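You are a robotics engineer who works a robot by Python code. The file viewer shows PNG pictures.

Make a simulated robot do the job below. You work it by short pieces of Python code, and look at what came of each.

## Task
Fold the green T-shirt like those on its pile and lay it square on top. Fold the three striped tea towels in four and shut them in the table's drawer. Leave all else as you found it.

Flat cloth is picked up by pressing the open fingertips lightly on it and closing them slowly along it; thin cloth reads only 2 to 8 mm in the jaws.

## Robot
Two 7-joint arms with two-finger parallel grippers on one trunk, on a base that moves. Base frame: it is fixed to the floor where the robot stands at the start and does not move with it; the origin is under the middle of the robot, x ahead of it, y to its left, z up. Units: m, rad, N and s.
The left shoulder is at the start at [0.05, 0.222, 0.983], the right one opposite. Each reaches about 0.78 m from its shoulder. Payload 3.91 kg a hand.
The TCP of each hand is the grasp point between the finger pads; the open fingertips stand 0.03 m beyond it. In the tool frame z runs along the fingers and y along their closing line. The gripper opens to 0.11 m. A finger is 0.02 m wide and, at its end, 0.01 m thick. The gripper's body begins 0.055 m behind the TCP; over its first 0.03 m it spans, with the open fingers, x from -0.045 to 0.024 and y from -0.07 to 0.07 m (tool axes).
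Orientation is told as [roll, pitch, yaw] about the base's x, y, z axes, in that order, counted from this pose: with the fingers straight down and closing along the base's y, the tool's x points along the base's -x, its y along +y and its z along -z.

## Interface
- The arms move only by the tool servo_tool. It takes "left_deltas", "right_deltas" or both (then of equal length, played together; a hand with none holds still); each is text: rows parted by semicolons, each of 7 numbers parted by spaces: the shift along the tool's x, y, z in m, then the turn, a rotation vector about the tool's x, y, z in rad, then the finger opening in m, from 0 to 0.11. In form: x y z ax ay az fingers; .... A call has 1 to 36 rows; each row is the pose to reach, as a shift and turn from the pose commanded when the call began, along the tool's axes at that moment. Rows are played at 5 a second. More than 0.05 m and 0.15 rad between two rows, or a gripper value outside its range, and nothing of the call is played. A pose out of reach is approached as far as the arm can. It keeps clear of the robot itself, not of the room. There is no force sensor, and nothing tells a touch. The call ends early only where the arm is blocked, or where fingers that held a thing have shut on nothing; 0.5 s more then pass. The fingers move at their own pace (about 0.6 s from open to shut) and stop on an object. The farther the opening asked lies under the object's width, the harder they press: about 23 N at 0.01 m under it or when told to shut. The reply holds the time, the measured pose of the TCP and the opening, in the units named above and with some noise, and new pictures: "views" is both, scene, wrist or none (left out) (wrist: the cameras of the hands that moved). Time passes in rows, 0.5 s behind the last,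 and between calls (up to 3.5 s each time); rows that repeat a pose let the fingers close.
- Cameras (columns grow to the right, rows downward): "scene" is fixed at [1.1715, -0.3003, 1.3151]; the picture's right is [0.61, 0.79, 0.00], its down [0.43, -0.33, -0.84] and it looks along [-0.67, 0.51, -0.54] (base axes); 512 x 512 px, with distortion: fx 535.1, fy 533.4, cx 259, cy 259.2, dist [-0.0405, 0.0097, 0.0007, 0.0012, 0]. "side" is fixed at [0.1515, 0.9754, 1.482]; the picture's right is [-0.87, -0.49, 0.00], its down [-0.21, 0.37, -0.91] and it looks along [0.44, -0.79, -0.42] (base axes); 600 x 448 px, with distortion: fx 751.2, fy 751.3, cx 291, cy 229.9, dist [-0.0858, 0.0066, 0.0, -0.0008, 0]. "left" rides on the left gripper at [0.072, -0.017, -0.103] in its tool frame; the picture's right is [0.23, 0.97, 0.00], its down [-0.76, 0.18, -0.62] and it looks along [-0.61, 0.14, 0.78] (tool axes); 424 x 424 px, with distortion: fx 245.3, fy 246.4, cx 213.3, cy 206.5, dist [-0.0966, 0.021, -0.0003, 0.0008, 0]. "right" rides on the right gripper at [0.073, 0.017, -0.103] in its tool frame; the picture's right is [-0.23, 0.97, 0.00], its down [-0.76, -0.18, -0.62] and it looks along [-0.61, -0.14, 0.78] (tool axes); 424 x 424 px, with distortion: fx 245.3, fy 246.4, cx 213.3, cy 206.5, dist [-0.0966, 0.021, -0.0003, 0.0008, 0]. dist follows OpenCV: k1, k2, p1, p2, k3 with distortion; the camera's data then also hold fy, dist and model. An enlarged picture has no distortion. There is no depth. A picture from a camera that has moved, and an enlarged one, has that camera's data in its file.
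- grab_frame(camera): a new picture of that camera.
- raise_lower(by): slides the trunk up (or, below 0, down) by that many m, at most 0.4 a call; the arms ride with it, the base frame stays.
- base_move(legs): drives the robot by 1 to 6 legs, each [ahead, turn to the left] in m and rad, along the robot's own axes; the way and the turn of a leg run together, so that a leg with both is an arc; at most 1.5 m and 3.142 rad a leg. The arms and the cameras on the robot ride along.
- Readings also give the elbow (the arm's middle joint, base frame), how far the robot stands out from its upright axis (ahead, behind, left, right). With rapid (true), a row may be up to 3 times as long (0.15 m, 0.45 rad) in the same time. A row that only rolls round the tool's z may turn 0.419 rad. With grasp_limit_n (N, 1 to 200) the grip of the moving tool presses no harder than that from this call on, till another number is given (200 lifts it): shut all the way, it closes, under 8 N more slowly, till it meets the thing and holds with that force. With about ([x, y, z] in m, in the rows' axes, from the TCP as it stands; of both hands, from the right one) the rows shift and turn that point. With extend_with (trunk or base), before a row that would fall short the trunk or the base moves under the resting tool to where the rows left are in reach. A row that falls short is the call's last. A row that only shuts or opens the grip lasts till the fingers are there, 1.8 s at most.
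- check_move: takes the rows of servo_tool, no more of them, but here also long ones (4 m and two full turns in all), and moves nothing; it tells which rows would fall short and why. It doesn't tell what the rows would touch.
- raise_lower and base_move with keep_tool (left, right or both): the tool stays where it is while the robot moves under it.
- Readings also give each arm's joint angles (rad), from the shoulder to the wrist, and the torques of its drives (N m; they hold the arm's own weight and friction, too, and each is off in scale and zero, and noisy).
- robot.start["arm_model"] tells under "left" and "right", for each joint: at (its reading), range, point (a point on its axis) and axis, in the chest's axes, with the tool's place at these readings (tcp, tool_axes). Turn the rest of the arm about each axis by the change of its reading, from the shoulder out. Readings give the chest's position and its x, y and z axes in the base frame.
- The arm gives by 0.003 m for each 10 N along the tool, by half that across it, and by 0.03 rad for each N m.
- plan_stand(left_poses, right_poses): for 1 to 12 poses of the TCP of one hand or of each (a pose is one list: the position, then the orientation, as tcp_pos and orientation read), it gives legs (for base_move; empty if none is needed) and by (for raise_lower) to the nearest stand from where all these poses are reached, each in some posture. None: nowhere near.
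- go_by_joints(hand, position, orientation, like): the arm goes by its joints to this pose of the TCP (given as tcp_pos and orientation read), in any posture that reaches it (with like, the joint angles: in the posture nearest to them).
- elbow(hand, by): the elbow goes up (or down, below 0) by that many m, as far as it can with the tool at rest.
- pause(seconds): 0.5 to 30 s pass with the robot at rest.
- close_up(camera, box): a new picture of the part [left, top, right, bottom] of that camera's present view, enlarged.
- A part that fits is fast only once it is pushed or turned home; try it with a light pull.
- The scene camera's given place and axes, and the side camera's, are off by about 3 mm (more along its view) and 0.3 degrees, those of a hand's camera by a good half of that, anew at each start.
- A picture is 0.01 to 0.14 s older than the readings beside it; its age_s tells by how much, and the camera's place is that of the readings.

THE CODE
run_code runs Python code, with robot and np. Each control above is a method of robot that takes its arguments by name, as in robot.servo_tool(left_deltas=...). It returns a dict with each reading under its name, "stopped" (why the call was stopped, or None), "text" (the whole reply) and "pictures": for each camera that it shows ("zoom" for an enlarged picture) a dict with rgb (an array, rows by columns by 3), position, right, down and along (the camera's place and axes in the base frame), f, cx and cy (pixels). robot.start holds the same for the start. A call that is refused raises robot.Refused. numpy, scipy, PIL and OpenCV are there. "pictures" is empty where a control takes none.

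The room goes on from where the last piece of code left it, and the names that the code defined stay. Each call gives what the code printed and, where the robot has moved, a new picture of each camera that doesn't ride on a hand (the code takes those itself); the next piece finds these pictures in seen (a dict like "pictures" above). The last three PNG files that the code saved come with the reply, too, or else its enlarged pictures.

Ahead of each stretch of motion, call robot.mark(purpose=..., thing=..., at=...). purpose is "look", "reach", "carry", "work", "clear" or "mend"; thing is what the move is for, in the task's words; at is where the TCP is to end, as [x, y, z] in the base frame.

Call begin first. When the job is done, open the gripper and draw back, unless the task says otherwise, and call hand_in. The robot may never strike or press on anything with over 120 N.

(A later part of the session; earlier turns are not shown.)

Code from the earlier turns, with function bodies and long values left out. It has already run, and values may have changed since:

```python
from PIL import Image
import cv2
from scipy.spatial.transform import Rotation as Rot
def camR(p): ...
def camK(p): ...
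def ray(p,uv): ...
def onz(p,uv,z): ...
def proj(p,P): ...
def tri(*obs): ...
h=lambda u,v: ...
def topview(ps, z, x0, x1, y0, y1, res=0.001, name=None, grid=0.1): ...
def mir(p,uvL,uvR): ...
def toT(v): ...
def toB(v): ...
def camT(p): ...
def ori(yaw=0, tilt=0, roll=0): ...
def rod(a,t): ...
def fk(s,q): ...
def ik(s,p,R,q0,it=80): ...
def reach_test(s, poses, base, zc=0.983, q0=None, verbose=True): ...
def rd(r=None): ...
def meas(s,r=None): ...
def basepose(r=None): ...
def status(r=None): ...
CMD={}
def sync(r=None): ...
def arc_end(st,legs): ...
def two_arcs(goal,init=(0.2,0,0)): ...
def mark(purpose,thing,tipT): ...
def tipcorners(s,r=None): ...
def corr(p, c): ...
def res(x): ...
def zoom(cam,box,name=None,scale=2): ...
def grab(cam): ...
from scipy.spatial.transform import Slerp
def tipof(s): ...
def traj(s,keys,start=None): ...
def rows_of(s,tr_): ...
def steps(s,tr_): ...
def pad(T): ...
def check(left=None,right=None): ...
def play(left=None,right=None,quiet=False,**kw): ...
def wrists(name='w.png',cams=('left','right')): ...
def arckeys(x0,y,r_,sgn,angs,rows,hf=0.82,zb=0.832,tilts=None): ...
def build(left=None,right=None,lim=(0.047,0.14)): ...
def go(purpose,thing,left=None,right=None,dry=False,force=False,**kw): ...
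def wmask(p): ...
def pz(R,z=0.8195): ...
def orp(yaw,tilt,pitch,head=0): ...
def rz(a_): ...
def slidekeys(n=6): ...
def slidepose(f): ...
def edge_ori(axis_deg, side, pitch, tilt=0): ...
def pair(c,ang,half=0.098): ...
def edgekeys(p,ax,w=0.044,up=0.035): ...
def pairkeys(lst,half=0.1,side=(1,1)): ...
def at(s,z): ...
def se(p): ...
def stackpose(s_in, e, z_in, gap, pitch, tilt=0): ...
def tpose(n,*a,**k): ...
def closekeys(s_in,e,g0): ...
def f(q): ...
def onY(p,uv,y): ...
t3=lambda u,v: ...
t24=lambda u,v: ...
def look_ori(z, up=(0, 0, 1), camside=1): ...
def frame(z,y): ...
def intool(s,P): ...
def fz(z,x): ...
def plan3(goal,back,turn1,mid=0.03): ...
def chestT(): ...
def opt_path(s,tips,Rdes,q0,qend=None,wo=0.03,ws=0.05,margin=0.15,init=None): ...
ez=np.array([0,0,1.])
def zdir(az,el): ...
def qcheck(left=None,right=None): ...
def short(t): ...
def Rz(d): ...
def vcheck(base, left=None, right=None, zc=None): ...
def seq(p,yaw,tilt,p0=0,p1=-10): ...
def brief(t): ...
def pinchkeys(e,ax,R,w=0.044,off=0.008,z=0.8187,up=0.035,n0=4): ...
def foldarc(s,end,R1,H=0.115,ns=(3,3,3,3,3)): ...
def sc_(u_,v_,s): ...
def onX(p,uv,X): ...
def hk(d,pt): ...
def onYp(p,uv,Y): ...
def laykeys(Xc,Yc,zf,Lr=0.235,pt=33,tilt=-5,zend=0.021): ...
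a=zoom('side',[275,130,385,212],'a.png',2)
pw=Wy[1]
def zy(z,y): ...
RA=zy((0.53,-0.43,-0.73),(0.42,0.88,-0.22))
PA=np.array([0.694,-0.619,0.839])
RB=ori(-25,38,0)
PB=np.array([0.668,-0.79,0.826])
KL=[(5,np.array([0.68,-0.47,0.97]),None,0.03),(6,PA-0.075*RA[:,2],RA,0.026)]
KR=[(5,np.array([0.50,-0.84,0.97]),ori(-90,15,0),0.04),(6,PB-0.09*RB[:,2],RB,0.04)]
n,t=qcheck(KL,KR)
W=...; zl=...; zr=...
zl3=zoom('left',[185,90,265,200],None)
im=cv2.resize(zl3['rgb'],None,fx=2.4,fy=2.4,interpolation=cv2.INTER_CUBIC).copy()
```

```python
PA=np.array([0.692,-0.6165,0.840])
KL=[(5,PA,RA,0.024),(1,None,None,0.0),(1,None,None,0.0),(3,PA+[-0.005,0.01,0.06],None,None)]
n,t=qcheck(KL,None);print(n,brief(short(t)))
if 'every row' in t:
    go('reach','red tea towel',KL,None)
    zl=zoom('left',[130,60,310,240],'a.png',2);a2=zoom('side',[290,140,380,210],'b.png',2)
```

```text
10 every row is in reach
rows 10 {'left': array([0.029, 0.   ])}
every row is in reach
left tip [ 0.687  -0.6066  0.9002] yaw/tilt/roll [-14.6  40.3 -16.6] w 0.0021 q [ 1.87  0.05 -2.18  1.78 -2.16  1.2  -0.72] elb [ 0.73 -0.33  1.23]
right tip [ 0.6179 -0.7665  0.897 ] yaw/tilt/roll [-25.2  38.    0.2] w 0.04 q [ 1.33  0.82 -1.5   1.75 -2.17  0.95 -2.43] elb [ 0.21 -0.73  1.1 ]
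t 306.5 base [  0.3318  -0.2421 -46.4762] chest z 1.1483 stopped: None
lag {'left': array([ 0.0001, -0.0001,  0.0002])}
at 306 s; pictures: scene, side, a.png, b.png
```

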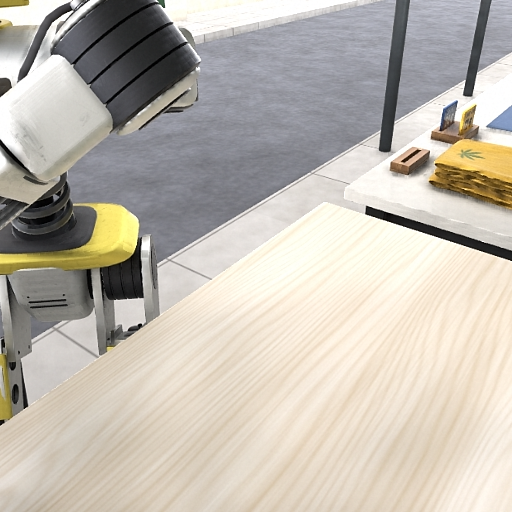

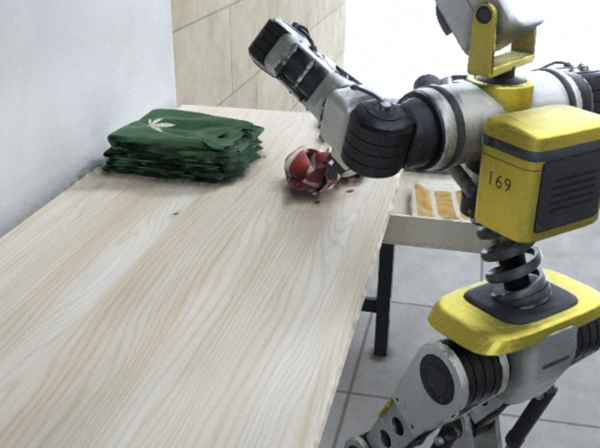

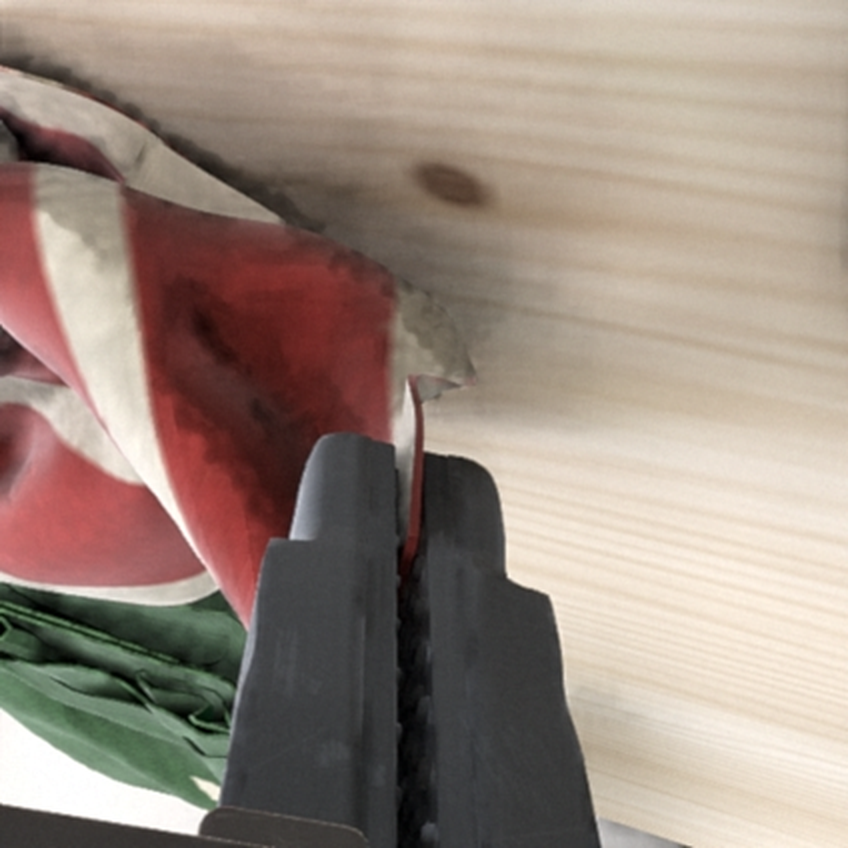

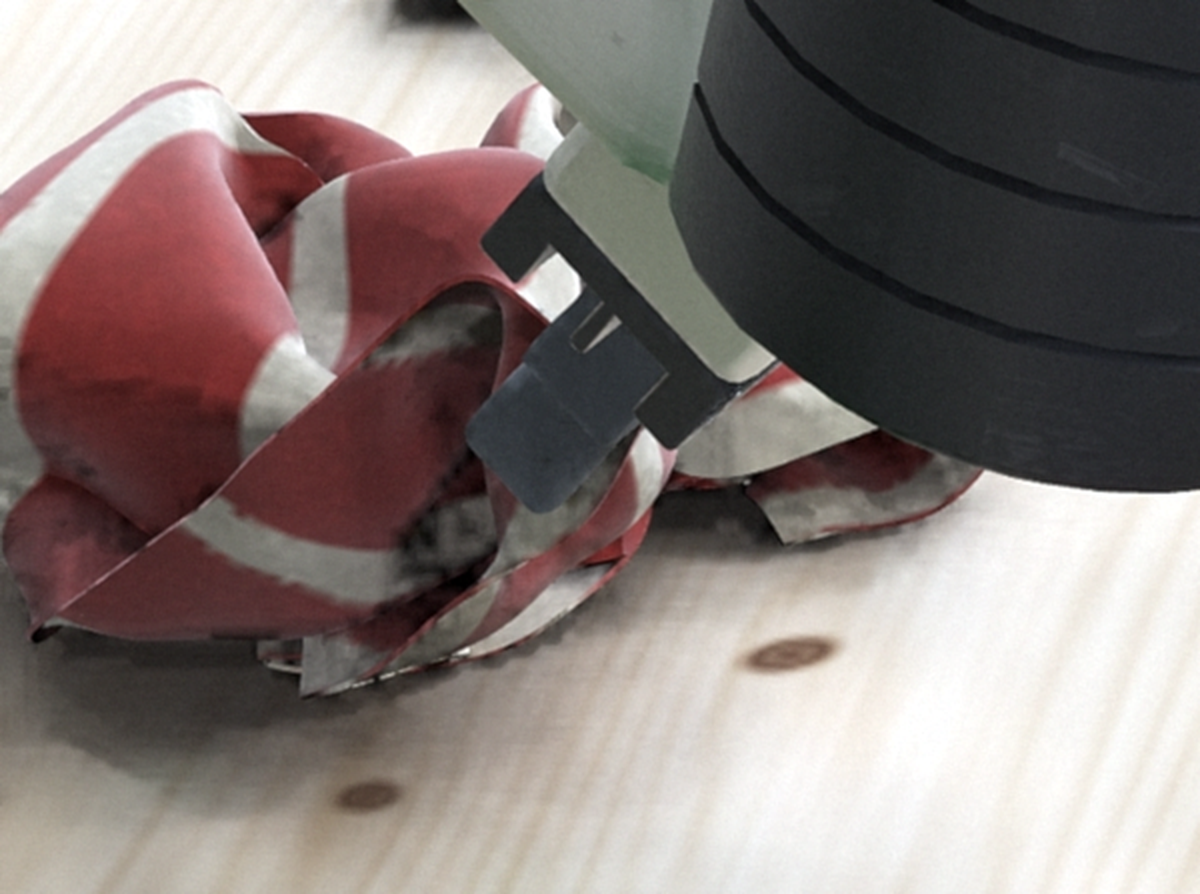

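```python
KL=[(5,np.array([0.72,-0.58,1.05]),None,None),(5,np.array([0.76,-0.50,1.2]),ori(-30,48,-8),None)]
n,t=qcheck(KL,None);print(n,brief(short(t)))
if 'every row' in t:
    go('work','red tea towel',KL,None)
    a=zoom('side',[230,40,400,220],'a.png',2);W=wrists()
```

```text
10 every row is in reach
rows 10 {'left': array([0.046, 0.059])}
every row is in reach
left tip [ 0.7597 -0.4996  1.2003] yaw/tilt/roll [-29.7  48.1  -7.9] w 0.0021 q [ 2.5   0.62 -1.91  2.   -1.64  1.35 -1.56] elb [ 0.75 -0.13  1.35]
right tip [ 0.6177 -0.7664  0.897 ] yaw/tilt/roll [-25.2  38.    0.2] w 0.04 q [ 1.32  0.82 -1.5   1.75 -2.17  0.95 -2.43] elb [ 0.21 -0.73  1.1 ]
t 308.8 base [  0.3318  -0.2421 -46.4762] chest z 1.149 stopped: None
lag {'left': array([-0.0004,  0.0003,  0.0002])}
at 310 s; pictures: scene, side, a.png, w.png
```

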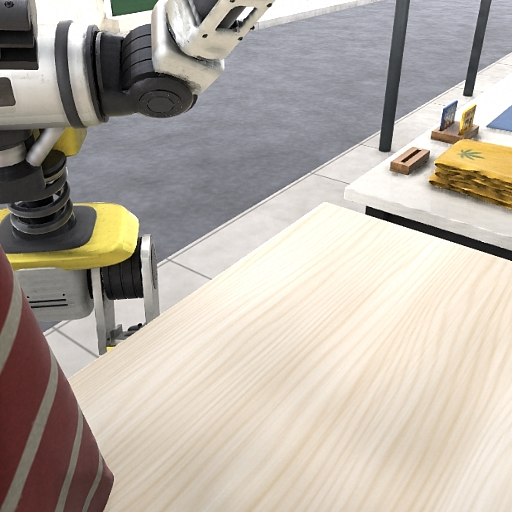

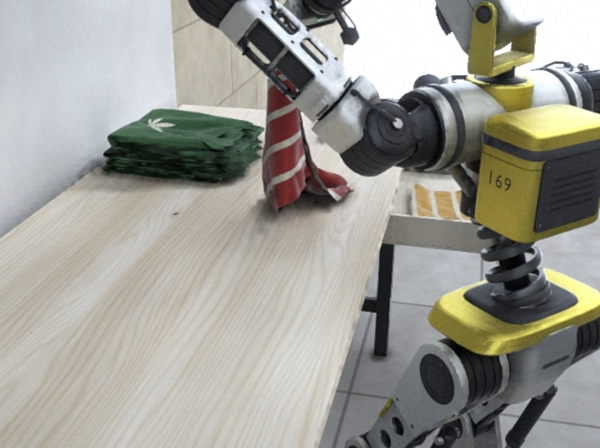

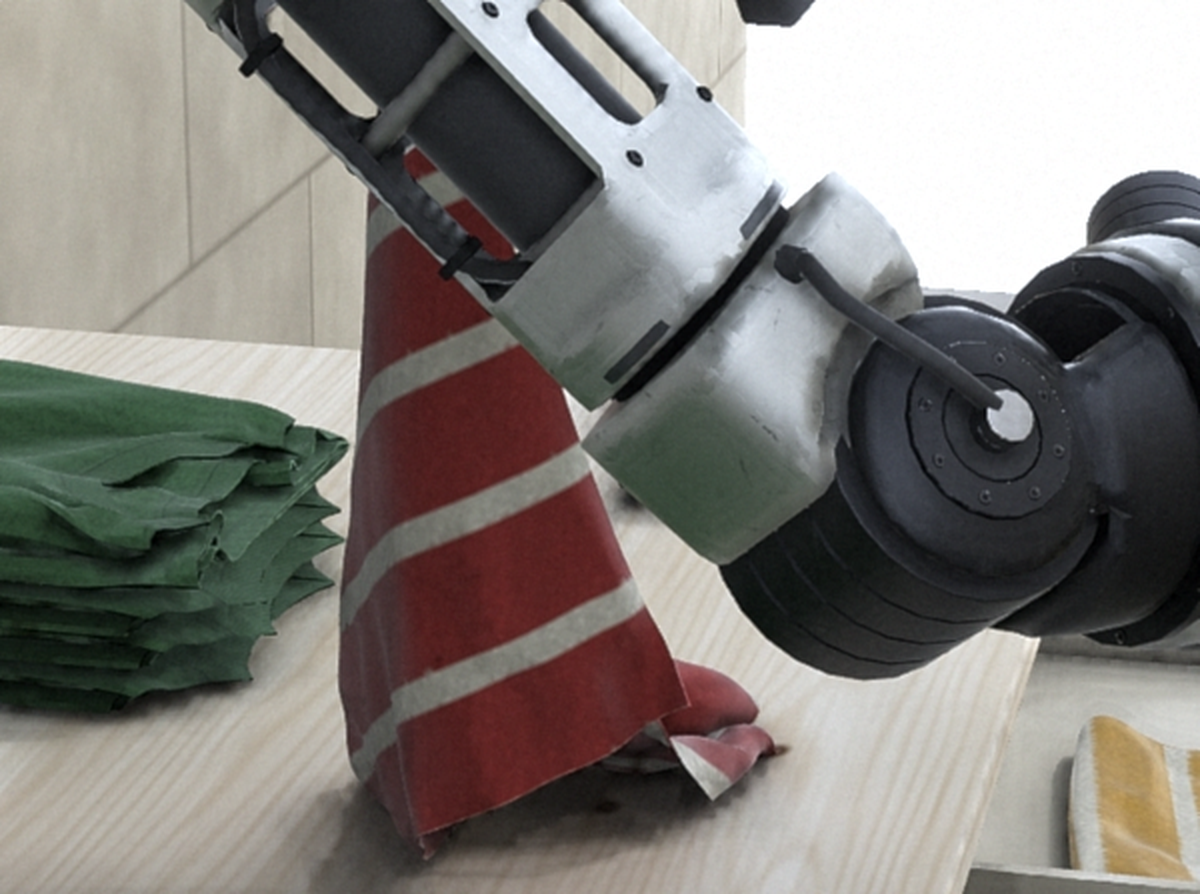

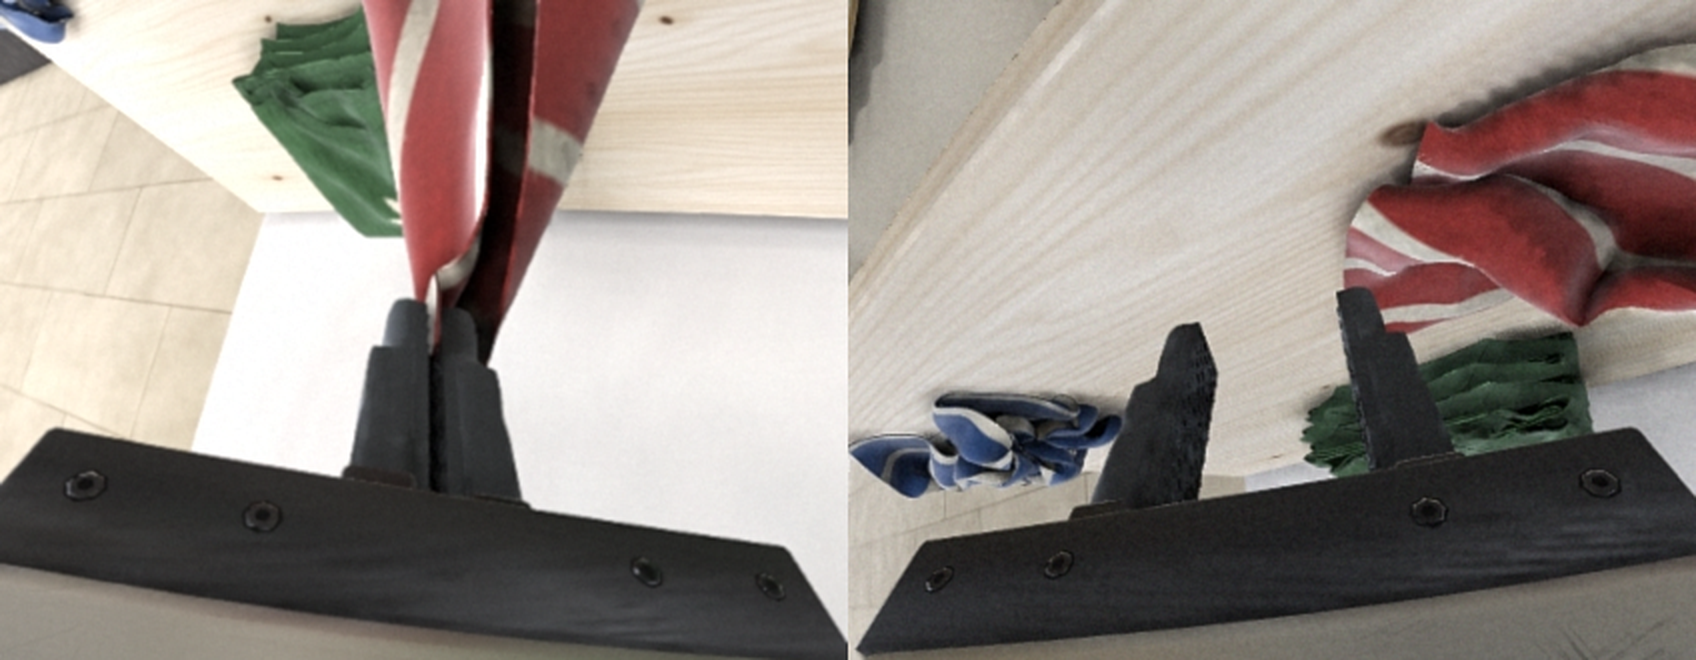

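```python
KL=[(7,np.array([0.755,-0.52,1.385]),ori(-38,62,-5),None)]
KR=[(7,np.array([0.59,-0.73,0.92]),ori(0,45,0),0.03)]
n,t=qcheck(KL,KR);print(n,brief(short(t)))
if 'every row' not in t:
    KR=[(7,np.array([0.59,-0.73,0.92]),ori(-10,40,0),0.03)];n,t=qcheck(KL,KR);print(n,brief(short(t)))
if 'every row' in t:
    go('work','red tea towel',KL,KR)
    a=zoom('side',[230,60,400,240],'a.png',2);W=wrists()
```

```text
7 every row is in reach
rows 7 {'left': array([0.039, 0.047]), 'right': array([0.01 , 0.081])}
every row is in reach
left tip [ 0.7544 -0.5203  1.3847] yaw/tilt/roll [-38.3  62.1  -4.6] w 0.0021 q [ 2.66  0.49 -1.78  1.6  -1.59  1.4  -1.96] elb [ 0.71 -0.13  1.39]
right tip [ 0.5897 -0.7305  0.9198] yaw/tilt/roll [ 0.  45.2  0.2] w 0.0312 q [ 1.81  0.96 -2.13  1.86 -1.62  0.4  -3.02] elb [ 0.17 -0.72  1.18]
t 315.3 base [  0.3318  -0.2421 -46.4762] chest z 1.148 stopped: None
lag {'left': array([-0.0007, -0.0003, -0.0003]), 'right': array([-0.0004, -0.0006, -0.0003])}
at 317 s; pictures: scene, side, a.png, w.png
```

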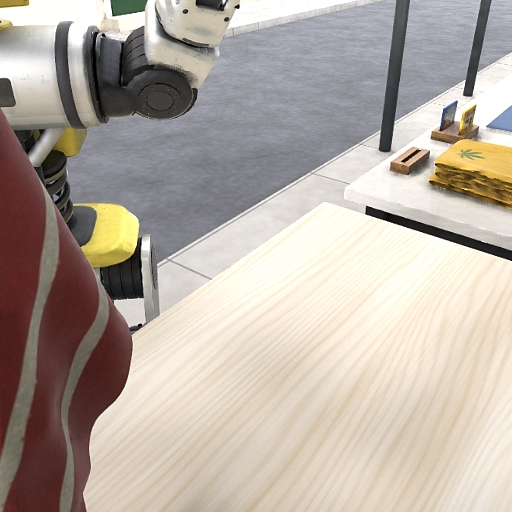

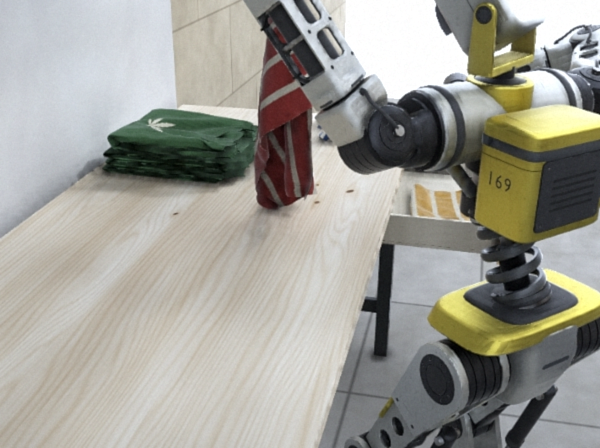

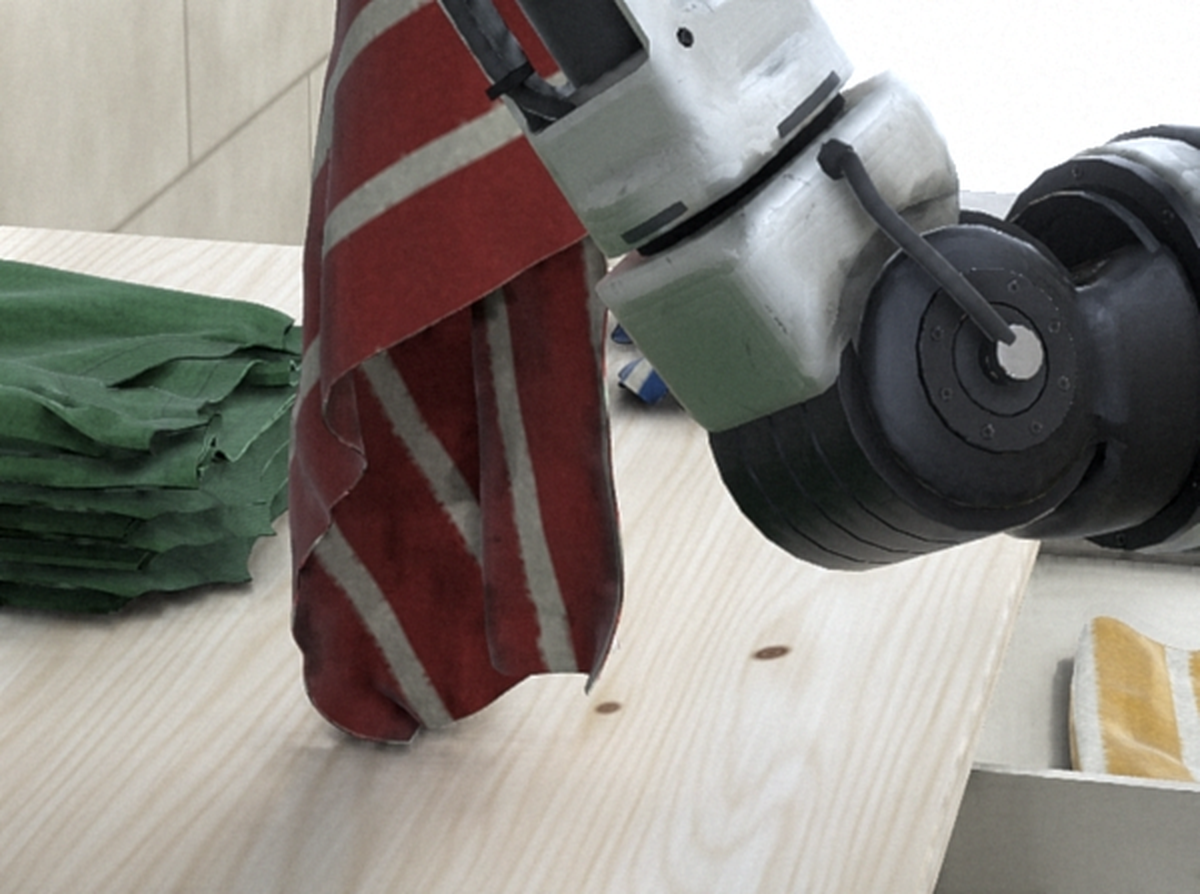

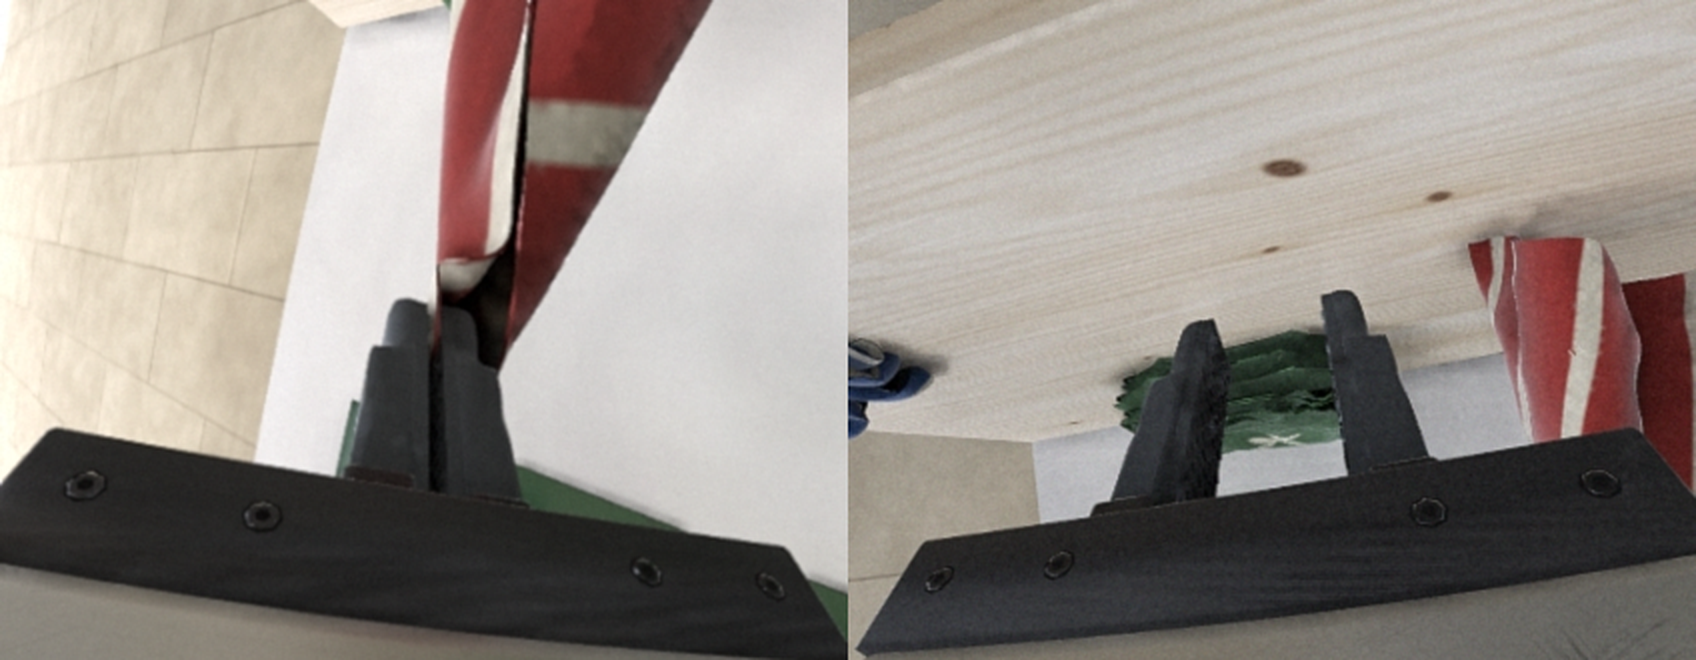

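```python
zr=zoom('right',[290,100,424,234],'b.png',2.4);a=zoom('side',[270,140,350,215],'a.png',2)
zr_b=zoom('right',[290,100,424,234]);print(np.abs(zr['rgb'].astype(int)-zr_b['rgb']).mean())
```

```text
6.750244749021004
at 321 s; pictures: b.png, a.png
```

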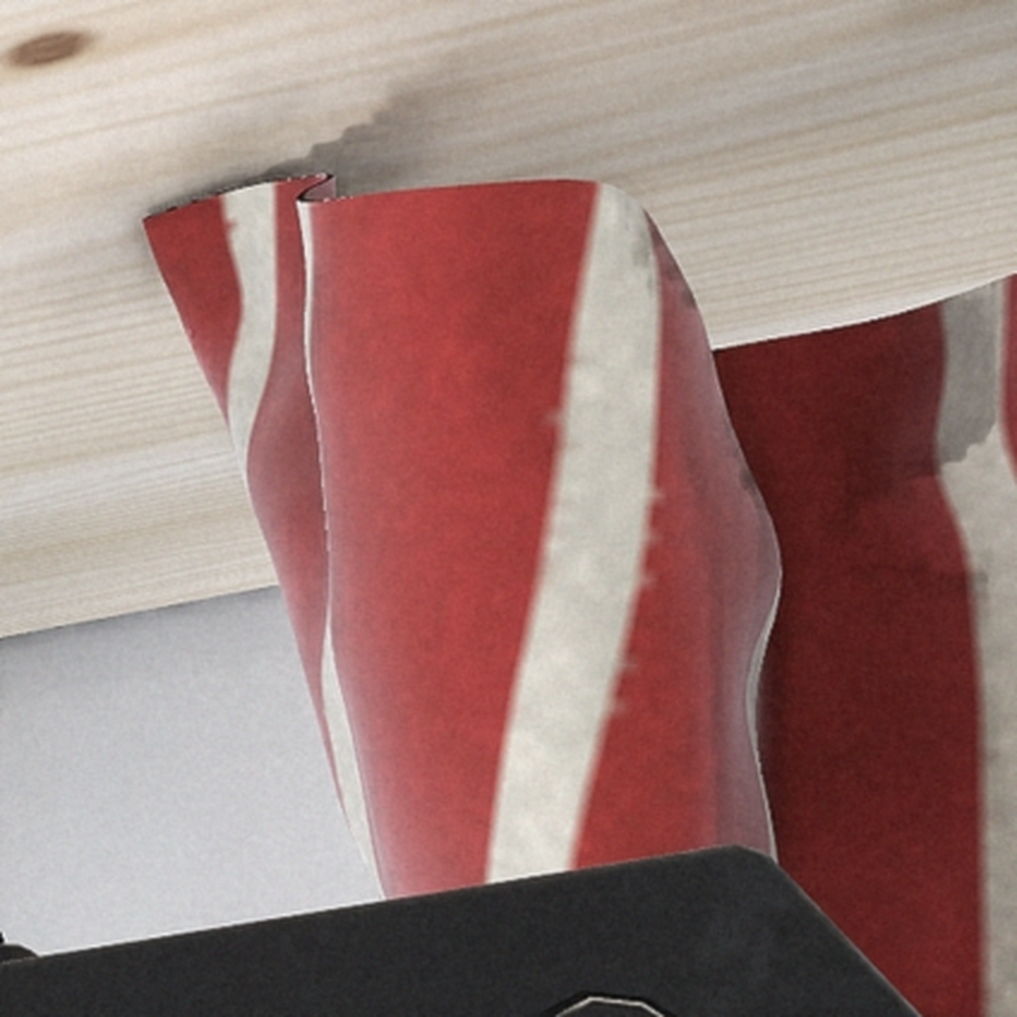

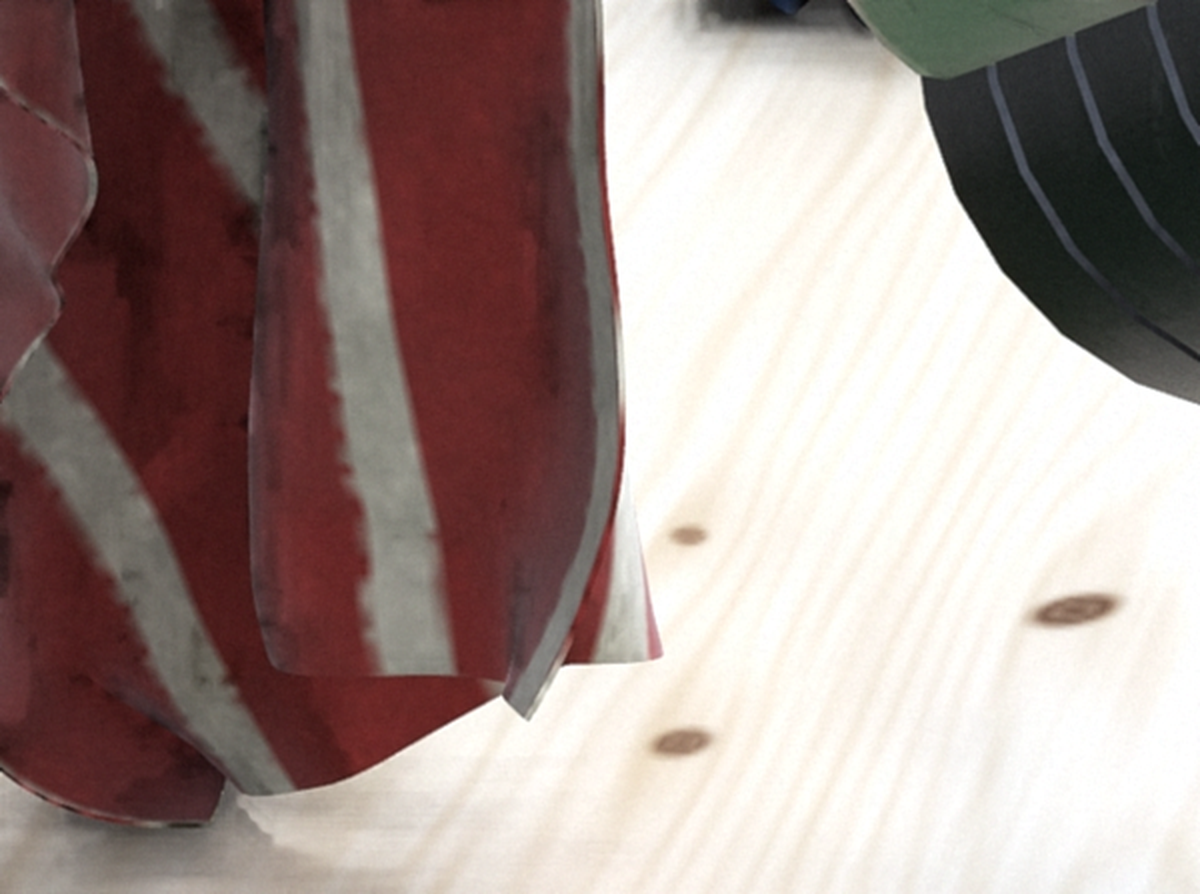

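```python
mark('carry','red tea towel',[0.80,-0.127,1.40])
r=robot.base_move(legs=[[0.0,np.radians(45)]]);rd(r);sync();status()
a=zoom('side',[150,100,400,330],'a.png',2);b=zoom('scene',[0,0,512,512],'b.png',2)
```

```text
left tip [ 0.8287 -0.1442  1.3848] yaw/tilt/roll [ 6.5 62.  -5. ] w 0.0021 q [ 2.66  0.49 -1.78  1.59 -1.58  1.4  -1.98] elb [0.52 0.1  1.38]
right tip [ 0.8587 -0.4099  0.9198] yaw/tilt/roll [44.6 45.1  0.1] w 0.0312 q [ 1.83  0.96 -2.14  1.87 -1.62  0.4  -3.02] elb [ 0.55 -0.7   1.18]
t 324.1 base [ 0.3338 -0.2423 -1.3844] chest z 1.1461 stopped: None
at 326 s; pictures: scene, side, a.png, b.png
```

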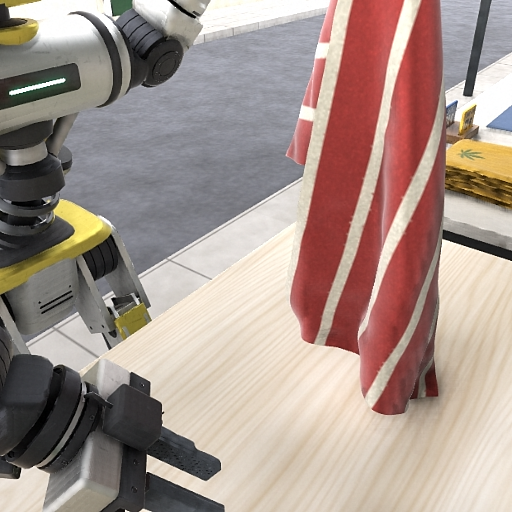

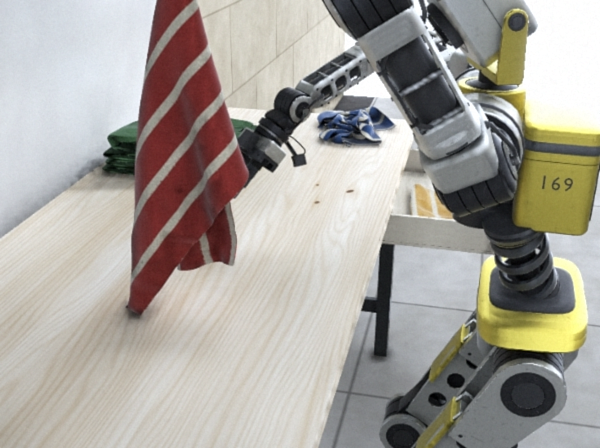

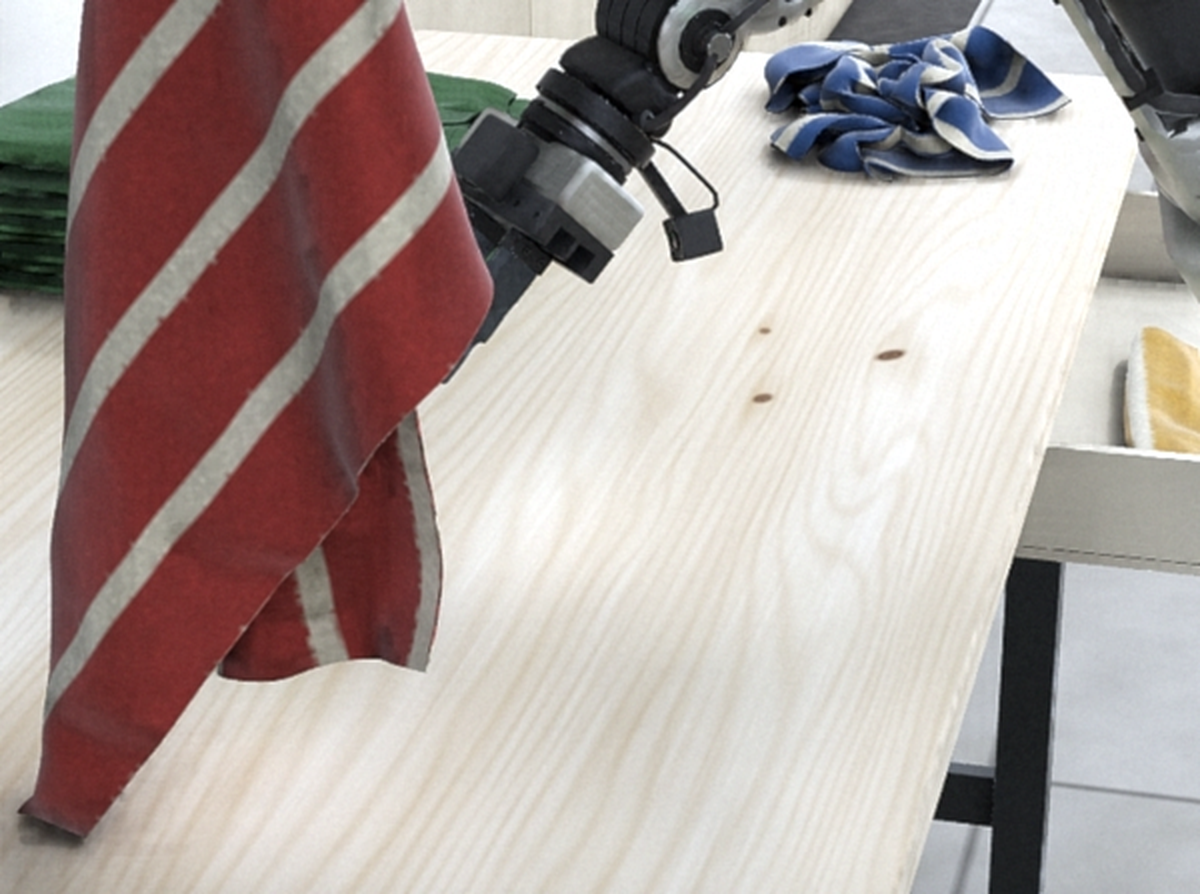

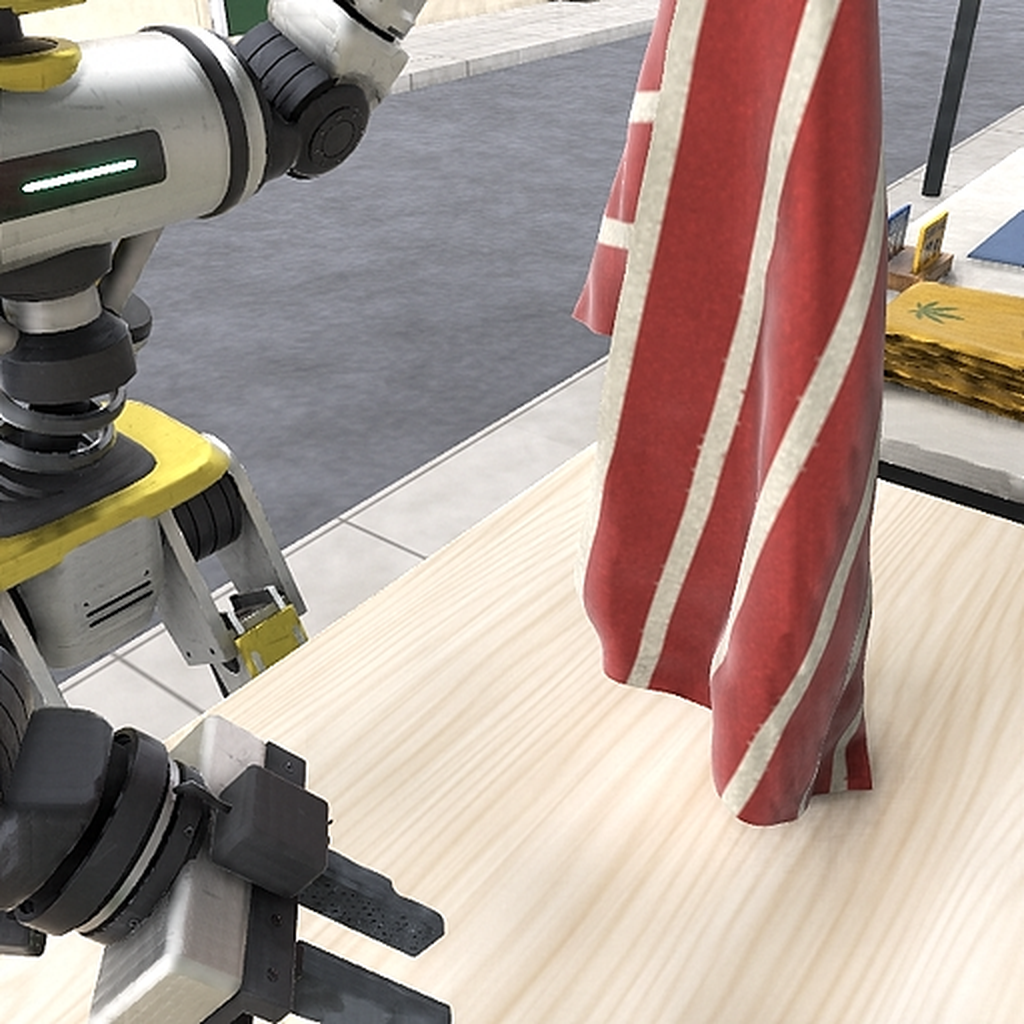

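```python
a=zoom('side',[160,190,280,290],'a.png',2);b=zoom('scene',[260,250,400,390],'b.png',2);W=wrists()
```

```text
at 328 s; pictures: a.png, b.png, w.png
```

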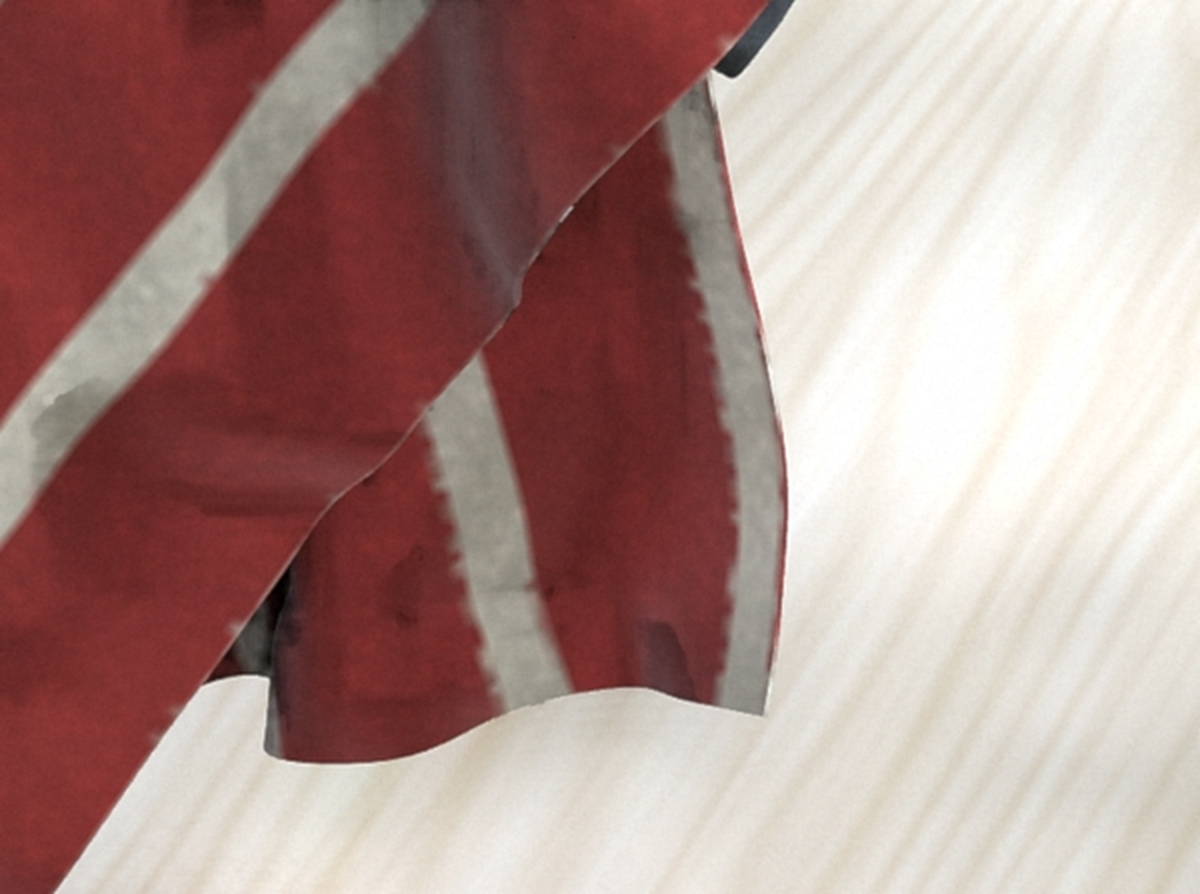

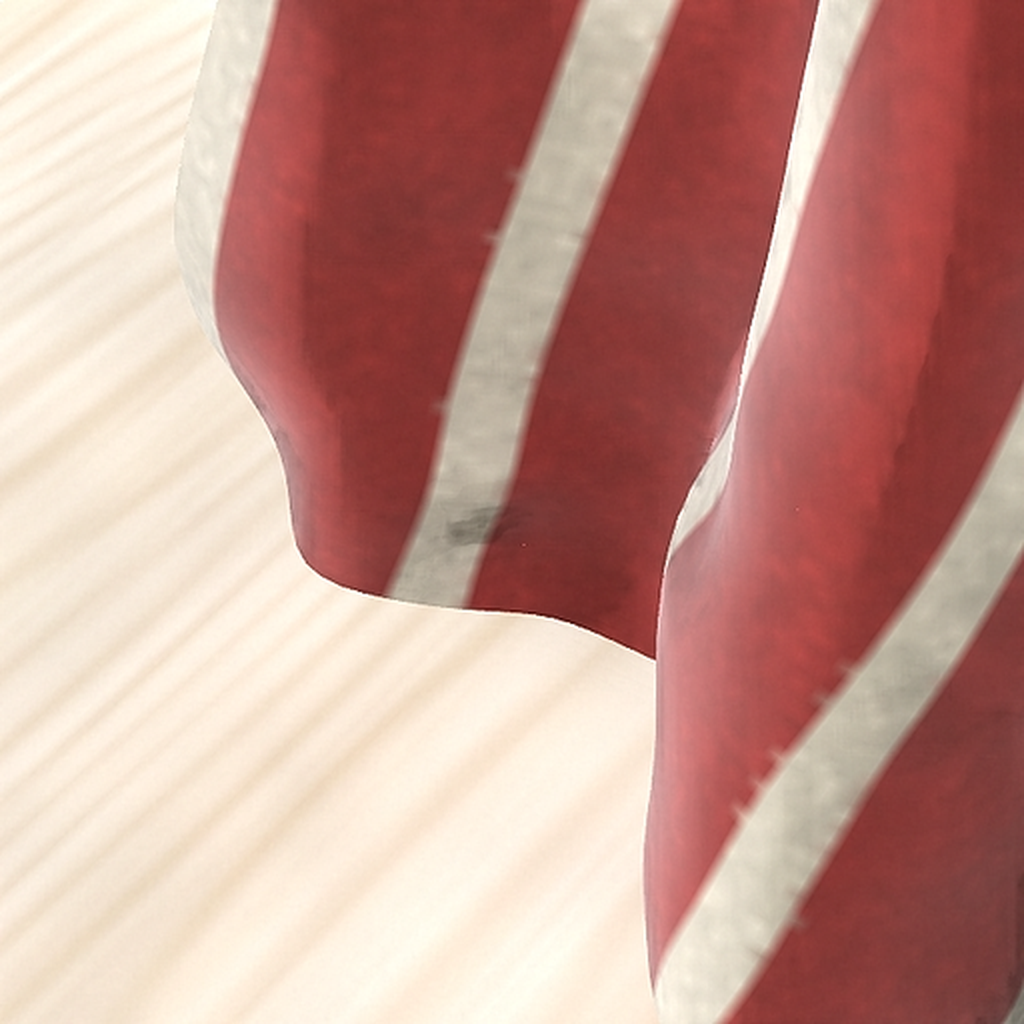

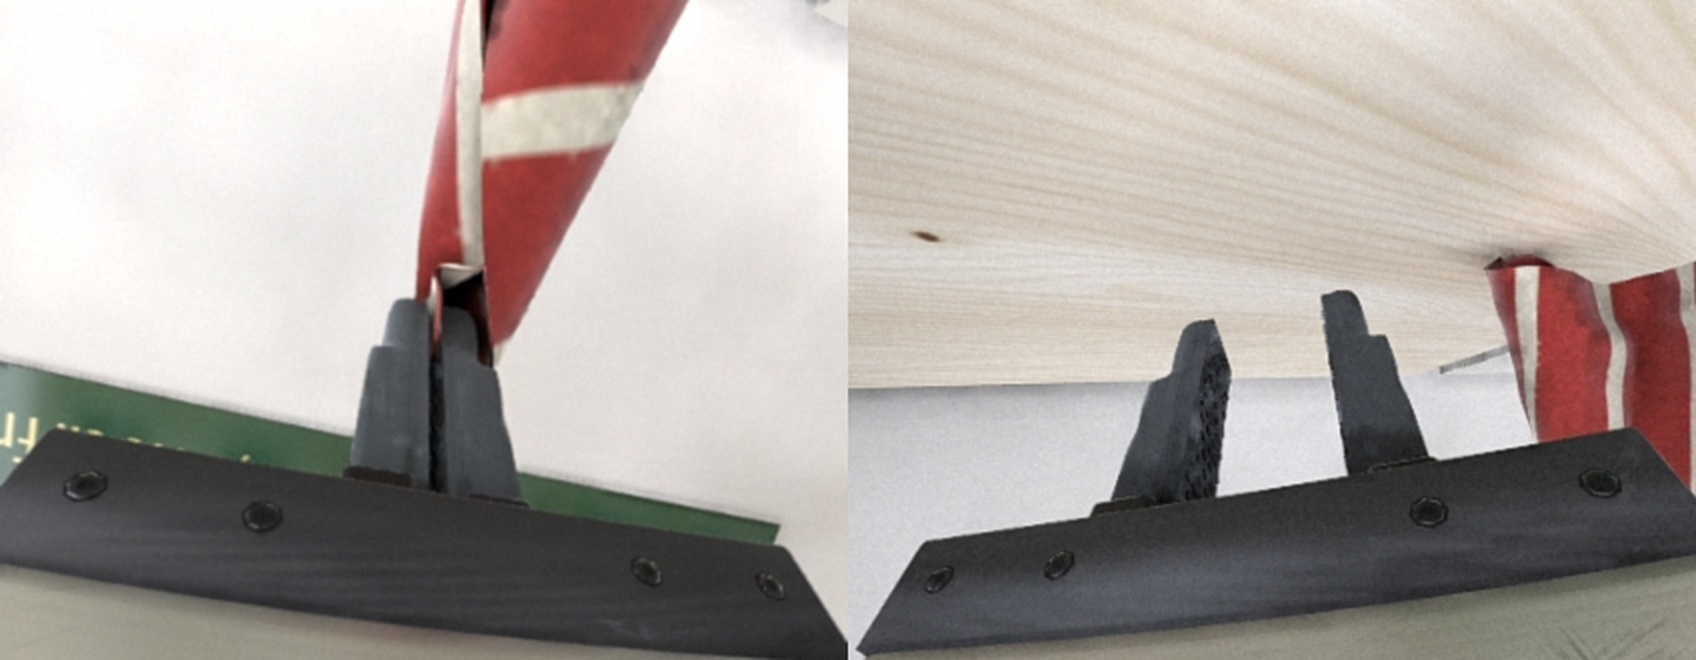

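```python
S2=tri((a,h(540,703)),(b,h(428,604)));Bn=tri((a,h(650,688)),(b,h(300,555)));Bu=tri((a,h(787,490)),(b,h(175,230)));print(S2,Bn,Bu)
print('edge up',tri((a,h(745,260)),(b,h(215,0))))
for Y in (-0.19,-0.17,-0.15,-0.13,-0.11):
    P=onYp(a,h(765,715),Y);print(Y,np.round(P,4),'dist to S2 %.3f bend %.3f bulge %.3f'%(np.linalg.norm(P-S2[0]),np.linalg.norm(P-Bn[0]),np.linalg.norm(P-Bu[0])),np.round(proj(b,P)*2))
```

```text
(array([ 0.8009, -0.1583,  0.8855]), [0.0007, 0.0007]) (array([ 0.7797, -0.1637,  0.8888]), [0.0001, 0.0001]) (array([ 0.7482, -0.1564,  0.9379]), [0.0007, 0.0007])
edge up (array([ 0.754 , -0.155 ,  0.9845]), [0.0009, 0.0009])
-0.19 [ 0.7659 -0.19    0.871 ] dist to S2 0.049 bend 0.035 bulge 0.077 [141. 685.]
-0.17 [ 0.7593 -0.17    0.8822] dist to S2 0.043 bend 0.022 bulge 0.058 [179. 557.]
-0.15 [ 0.7526 -0.15    0.8935] dist to S2 0.050 bend 0.031 bulge 0.045 [215. 432.]
-0.13 [ 0.7459 -0.13    0.9047] dist to S2 0.065 bend 0.050 bulge 0.042 [250. 312.]
-0.11 [ 0.7392 -0.11    0.9159] dist to S2 0.084 bend 0.073 bulge 0.052 [284. 195.]
at 328 s; pictures: none, as the robot has not moved
```

```python
RB=fz(zdir(2,-16),ez);PB=np.array([0.768,-0.153,0.907])
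pre=PB-0.075*RB[:,2]
mids=[ori(-10,35,0),orp(-90,0,50,5),fz(zdir(5,-25),(0,0.7,0.7))]
KR=[(5,np.array([0.80,-0.39,0.945]),mids[0],None),(5,np.array([0.73,-0.32,0.95]),mids[1],0.04),(4,np.array([0.70,-0.22,0.94]),mids[2],0.05),(4,pre,RB,0.06)]
n,t=qcheck(None,KR+[(4,PB,None,None)]);print(n,brief(short(t)))
if 'every row' in t:
    go('reach','red tea towel',None,KR)
    a=zoom('side',[190,190,330,300],'a.png',2);zr=zoom('right',[110,30,330,250],'b.png',2)
```

```text
38 right hand would fall short: row 28 (row 28: the arm would meet the robot's body; short by 0.016 m and 4.765 rad
at 328 s; pictures: scene, side
```

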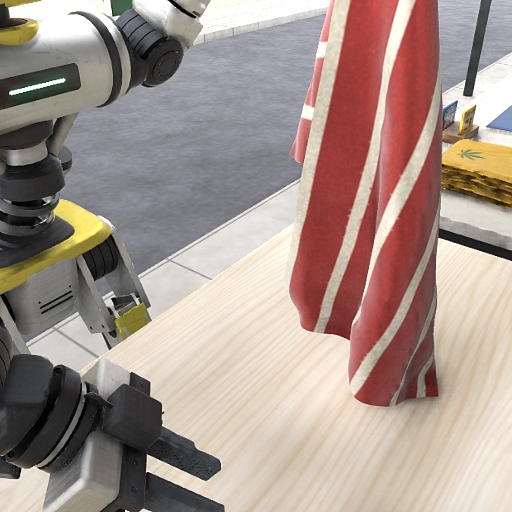

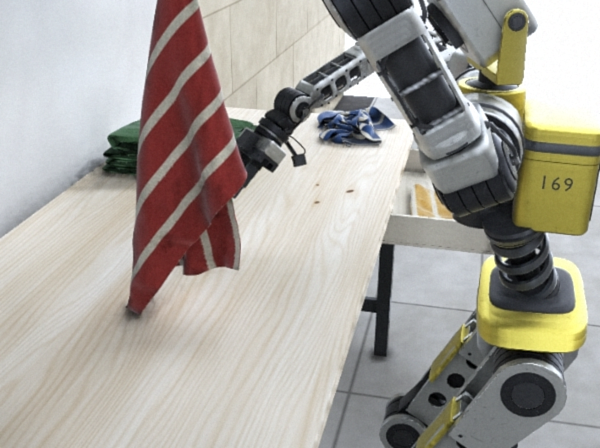

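```python
ok=False
for az,el,x2,x3 in [(10,-18,0.77,0.735),(15,-20,0.78,0.74),(10,-25,0.77,0.735),(20,-22,0.78,0.74),(20,-30,0.78,0.74)]:
    RB=fz(zdir(az,el),ez);pre=PB-0.065*RB[:,2]
    mids=[ori(-10,35,0),orp(-90,0,50,10),fz(zdir(az+5,-30),(0,0.7,0.7))]
    KR=[(5,np.array([0.82,-0.39,0.945]),mids[0],None),(5,np.array([x2,-0.33,0.95]),mids[1],0.04),(4,np.array([x3,-0.245,0.94]),mids[2],0.05),(4,pre,RB,0.06)]
    n,t=qcheck(None,KR+[(4,PB,None,None)]);print(az,el,n,brief(short(t)))
    if 'every row' in t: ok=True;break
if ok:
    go('reach','red tea towel',None,KR)
    a=zoom('side',[190,190,330,300],'a.png',2);zr=zoom('right',[110,30,330,250],'b.png',2)
```

```text
10 -18 36 right hand would fall short: row 29 (row 29: the arm would meet the robot's body; short by 0.013 m and 5.376 rad
15 -20 36 right hand would fall short: row 29 (row 29: the arm would meet the robot's body; short by 0.012 m and 5.62 rad
10 -25 36 right hand would fall short: row 29 (row 29: the arm would meet the robot's body; short by 0.012 m and 5.184 rad
20 -22 36 right hand would fall short: row 25..30 (row 25: joint 5 at its end; short by 0.011 m and 0.105 rad
20 -30 36 right hand would fall short: row 25..30 (row 25: joint 5 at its end; short by 0.012 m and 0.105 rad
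at 328 s; pictures: scene, side
```

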